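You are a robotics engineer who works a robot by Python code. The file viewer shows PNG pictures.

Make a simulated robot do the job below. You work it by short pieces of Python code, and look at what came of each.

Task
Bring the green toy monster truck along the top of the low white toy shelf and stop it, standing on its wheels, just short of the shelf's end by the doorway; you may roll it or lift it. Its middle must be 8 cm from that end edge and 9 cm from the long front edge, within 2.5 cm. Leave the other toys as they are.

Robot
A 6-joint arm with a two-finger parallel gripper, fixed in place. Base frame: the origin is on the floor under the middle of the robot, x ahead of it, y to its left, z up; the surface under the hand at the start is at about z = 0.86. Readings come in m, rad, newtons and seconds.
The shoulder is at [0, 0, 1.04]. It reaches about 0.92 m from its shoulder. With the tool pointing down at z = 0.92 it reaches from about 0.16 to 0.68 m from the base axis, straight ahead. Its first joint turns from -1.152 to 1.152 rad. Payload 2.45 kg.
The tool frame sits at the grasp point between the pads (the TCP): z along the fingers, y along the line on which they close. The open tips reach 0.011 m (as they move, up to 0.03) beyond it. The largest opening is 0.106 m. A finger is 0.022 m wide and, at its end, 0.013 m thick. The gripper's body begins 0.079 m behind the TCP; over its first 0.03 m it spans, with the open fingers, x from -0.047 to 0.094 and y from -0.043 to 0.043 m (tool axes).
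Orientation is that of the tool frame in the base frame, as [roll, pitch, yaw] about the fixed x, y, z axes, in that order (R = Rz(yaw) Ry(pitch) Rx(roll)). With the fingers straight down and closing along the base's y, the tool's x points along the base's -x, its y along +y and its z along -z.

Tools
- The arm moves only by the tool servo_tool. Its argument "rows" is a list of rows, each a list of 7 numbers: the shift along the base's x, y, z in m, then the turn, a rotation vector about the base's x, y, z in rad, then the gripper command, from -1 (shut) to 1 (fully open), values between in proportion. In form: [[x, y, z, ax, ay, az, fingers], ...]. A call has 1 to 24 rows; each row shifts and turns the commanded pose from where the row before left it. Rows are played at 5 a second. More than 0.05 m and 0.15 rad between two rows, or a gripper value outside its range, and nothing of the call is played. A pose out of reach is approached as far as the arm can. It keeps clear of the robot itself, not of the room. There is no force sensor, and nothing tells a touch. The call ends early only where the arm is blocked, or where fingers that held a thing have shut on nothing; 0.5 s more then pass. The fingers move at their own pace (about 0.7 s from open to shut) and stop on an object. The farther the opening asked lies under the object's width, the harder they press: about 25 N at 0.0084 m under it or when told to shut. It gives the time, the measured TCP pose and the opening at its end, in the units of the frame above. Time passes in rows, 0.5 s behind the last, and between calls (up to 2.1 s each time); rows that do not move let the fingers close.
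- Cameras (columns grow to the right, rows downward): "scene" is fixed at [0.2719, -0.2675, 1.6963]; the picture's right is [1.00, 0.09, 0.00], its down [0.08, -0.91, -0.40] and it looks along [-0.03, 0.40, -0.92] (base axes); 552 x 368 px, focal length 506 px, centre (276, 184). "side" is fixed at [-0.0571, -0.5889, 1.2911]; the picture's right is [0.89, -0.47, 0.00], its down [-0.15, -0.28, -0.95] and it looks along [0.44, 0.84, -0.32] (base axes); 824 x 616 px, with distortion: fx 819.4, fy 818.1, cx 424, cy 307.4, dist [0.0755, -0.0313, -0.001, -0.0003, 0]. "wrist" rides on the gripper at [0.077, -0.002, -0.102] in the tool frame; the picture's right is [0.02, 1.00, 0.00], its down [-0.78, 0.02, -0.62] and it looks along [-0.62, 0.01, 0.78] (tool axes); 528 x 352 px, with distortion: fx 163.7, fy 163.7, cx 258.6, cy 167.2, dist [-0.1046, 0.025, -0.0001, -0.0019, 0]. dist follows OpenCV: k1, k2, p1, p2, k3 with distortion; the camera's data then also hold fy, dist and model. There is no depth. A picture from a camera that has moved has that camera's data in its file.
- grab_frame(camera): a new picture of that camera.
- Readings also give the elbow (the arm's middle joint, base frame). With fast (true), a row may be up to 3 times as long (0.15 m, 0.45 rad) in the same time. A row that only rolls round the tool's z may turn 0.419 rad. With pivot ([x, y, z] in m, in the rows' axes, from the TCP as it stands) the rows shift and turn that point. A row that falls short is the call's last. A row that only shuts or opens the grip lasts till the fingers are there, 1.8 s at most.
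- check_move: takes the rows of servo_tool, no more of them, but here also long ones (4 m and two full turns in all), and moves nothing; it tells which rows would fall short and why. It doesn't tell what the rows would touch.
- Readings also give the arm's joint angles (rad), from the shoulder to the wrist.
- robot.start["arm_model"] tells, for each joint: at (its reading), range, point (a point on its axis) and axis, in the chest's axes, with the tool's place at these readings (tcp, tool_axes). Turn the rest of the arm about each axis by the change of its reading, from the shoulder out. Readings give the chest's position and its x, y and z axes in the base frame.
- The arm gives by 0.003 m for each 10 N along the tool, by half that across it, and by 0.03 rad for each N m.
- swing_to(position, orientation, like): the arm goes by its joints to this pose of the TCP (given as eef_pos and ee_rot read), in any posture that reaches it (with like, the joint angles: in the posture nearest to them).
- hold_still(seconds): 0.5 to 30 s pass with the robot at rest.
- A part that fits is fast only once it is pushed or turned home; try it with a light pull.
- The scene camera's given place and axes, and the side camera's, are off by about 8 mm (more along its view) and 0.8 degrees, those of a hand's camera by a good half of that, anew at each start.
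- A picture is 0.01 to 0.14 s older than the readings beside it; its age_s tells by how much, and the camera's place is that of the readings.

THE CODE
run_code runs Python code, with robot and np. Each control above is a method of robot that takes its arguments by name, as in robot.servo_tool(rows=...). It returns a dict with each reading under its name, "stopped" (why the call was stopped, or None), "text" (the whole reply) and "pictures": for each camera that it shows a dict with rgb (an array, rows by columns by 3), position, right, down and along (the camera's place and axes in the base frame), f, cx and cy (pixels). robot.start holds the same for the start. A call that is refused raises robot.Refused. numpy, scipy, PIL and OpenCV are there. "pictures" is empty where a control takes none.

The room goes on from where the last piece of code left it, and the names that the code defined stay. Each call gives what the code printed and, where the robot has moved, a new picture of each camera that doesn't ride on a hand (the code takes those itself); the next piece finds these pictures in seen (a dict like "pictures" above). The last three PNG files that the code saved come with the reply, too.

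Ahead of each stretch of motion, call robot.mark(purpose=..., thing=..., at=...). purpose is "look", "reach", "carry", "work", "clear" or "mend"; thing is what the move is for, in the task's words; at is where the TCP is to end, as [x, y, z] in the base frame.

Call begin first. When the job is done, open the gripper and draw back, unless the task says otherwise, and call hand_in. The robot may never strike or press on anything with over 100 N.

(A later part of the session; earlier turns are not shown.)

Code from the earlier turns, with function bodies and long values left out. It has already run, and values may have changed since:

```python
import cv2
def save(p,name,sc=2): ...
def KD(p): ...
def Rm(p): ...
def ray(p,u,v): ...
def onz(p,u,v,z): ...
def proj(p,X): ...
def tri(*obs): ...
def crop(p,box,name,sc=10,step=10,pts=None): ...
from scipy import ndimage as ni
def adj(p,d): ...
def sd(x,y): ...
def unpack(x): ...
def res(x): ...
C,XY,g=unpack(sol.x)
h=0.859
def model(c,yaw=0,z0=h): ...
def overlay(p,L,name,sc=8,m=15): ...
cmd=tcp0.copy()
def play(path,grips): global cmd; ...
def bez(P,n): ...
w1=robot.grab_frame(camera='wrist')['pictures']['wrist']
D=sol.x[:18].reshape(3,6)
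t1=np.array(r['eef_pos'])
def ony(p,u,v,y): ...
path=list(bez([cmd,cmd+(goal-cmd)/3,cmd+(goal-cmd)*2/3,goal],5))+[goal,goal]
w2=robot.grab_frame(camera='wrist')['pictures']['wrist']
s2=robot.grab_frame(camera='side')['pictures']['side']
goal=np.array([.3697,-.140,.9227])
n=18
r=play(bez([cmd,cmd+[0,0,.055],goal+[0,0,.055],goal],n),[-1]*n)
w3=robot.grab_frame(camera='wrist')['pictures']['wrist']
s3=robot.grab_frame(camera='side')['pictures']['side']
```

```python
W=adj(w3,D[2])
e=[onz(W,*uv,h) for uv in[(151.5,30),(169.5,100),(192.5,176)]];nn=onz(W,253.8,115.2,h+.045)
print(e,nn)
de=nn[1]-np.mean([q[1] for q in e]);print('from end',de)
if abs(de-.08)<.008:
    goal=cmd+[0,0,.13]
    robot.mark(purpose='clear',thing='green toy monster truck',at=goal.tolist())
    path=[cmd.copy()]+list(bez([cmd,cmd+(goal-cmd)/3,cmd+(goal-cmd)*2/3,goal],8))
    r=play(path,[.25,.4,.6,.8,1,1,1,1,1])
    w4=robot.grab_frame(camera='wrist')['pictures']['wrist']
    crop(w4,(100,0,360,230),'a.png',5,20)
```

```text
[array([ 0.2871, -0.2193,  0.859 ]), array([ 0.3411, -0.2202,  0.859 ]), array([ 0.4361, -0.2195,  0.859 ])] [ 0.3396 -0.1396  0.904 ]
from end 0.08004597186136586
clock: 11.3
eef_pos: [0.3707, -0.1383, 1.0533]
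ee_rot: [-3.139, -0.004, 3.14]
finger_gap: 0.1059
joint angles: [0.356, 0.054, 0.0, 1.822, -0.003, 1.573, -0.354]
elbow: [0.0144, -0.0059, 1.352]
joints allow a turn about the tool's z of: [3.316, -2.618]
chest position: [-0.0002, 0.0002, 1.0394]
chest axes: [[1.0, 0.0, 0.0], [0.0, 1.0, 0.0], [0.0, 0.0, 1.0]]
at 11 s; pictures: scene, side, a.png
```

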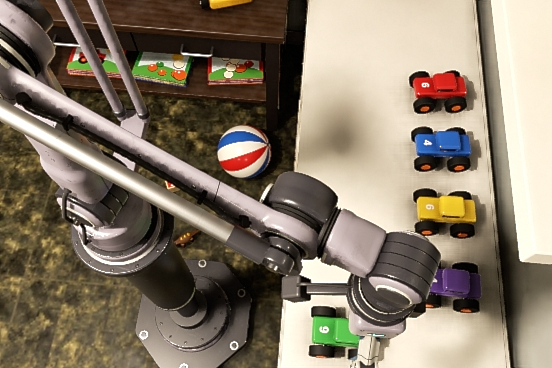

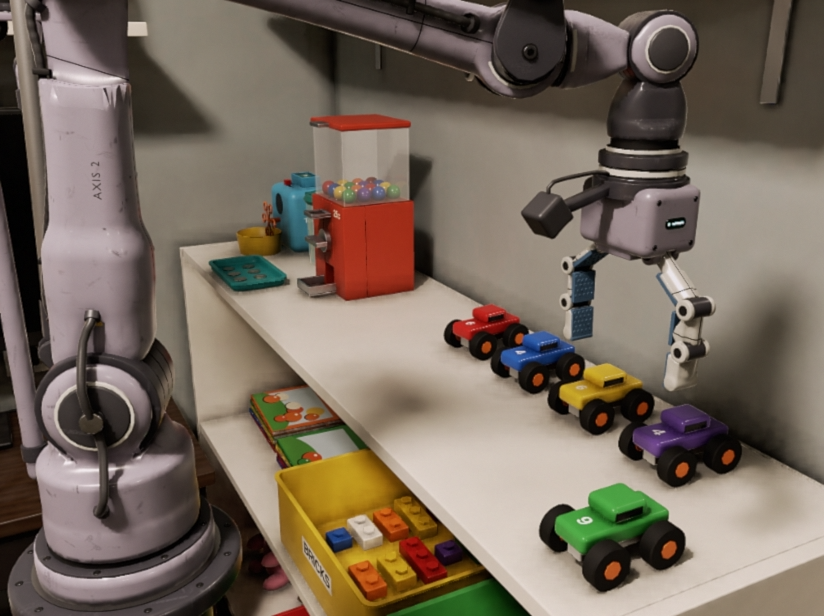

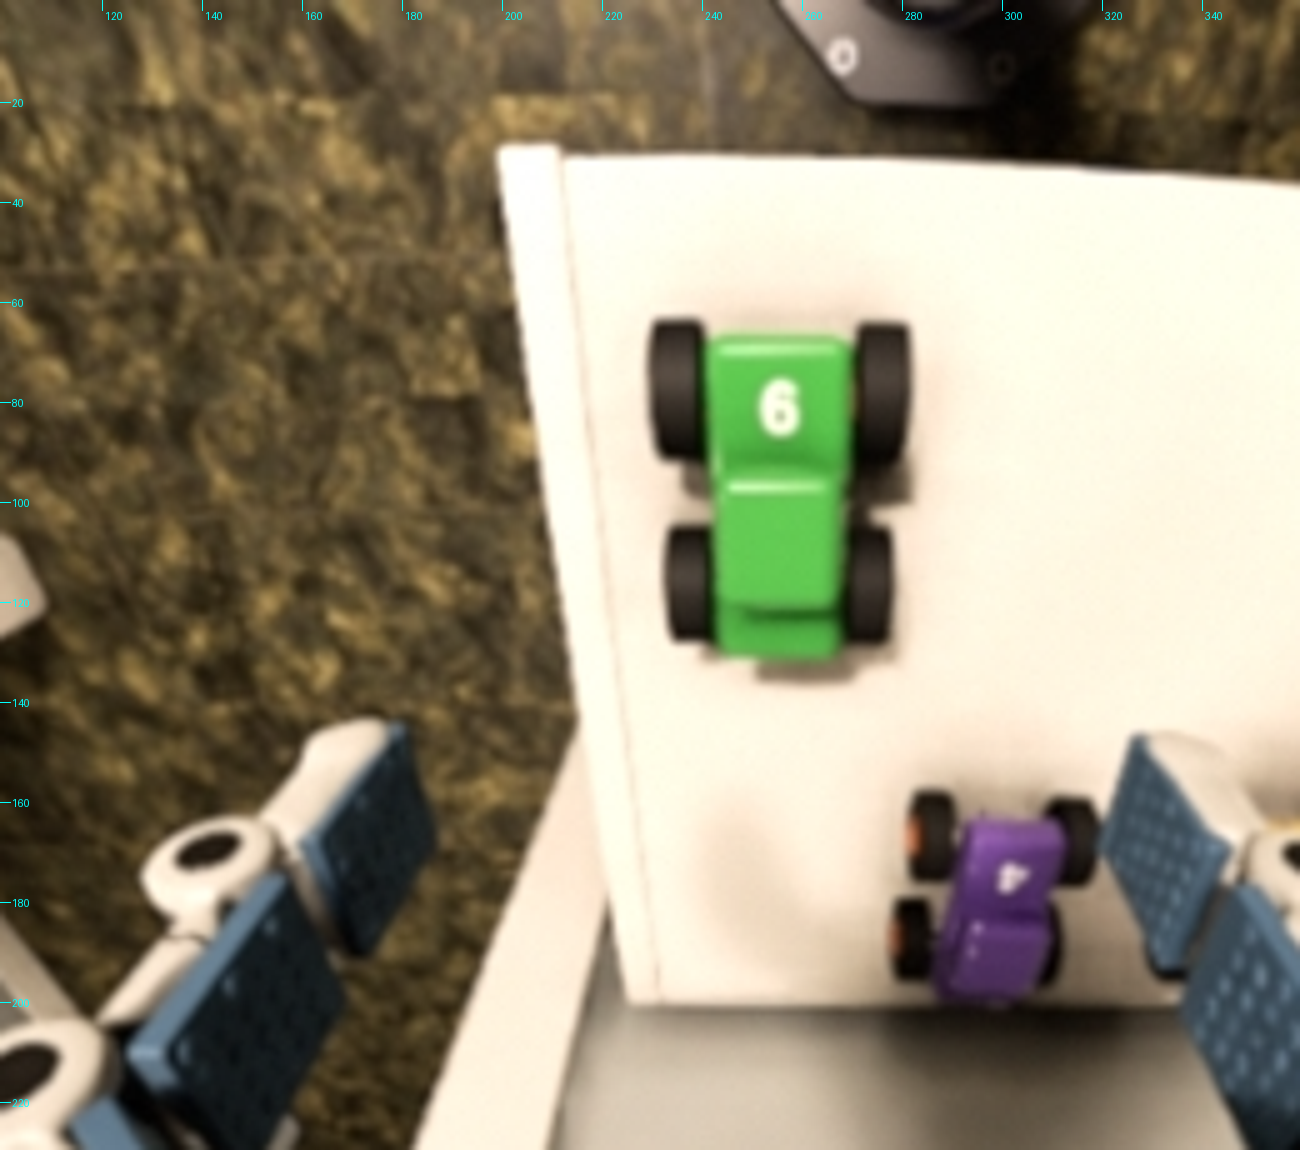

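```python
W=adj(w4,D[2]);mid=onz(W,255.4,81,h+.045)+[.03,0,0]
print(mid,'front',mid[0]-onz(W,255,30.5,h)[0],'end',mid[1]-onz(W,208.7,100,h)[1])
for p in (s3,robot.grab_frame(camera='side')['pictures']['side']):
    hs=cv2.cvtColor(np.asarray(p['rgb']).astype(np.uint8),cv2.COLOR_RGB2HSV)
    m=(hs[...,0]>6)&(hs[...,0]<15)&(hs[...,1]>150)&(hs[...,2]>90);m[:,:470]=0
    l,n=ni.label(m);print([np.round(ni.center_of_mass(l==i)[::-1],1).tolist() for i in range(1,n+1) if (l==i).sum()>30])
```

```text
[ 0.3702 -0.1389  0.904 ] front 0.08964471838107818 end 0.08048743752878892
[[518.3, 337.9], [486.0, 346.9], [727.7, 456.5], [682.0, 469.2], [669.0, 549.1], [612.4, 569.6]]
[[518.3, 337.9], [486.0, 346.8], [574.1, 369.2], [537.4, 379.2], [642.0, 408.1], [601.1, 419.1], [727.7, 456.6], [681.7, 469.5], [668.6, 549.4], [612.2, 570.2]]
at 11 s; pictures: none, as the robot has not moved
```

Request:
hand_in()

```text
Handed in.
```

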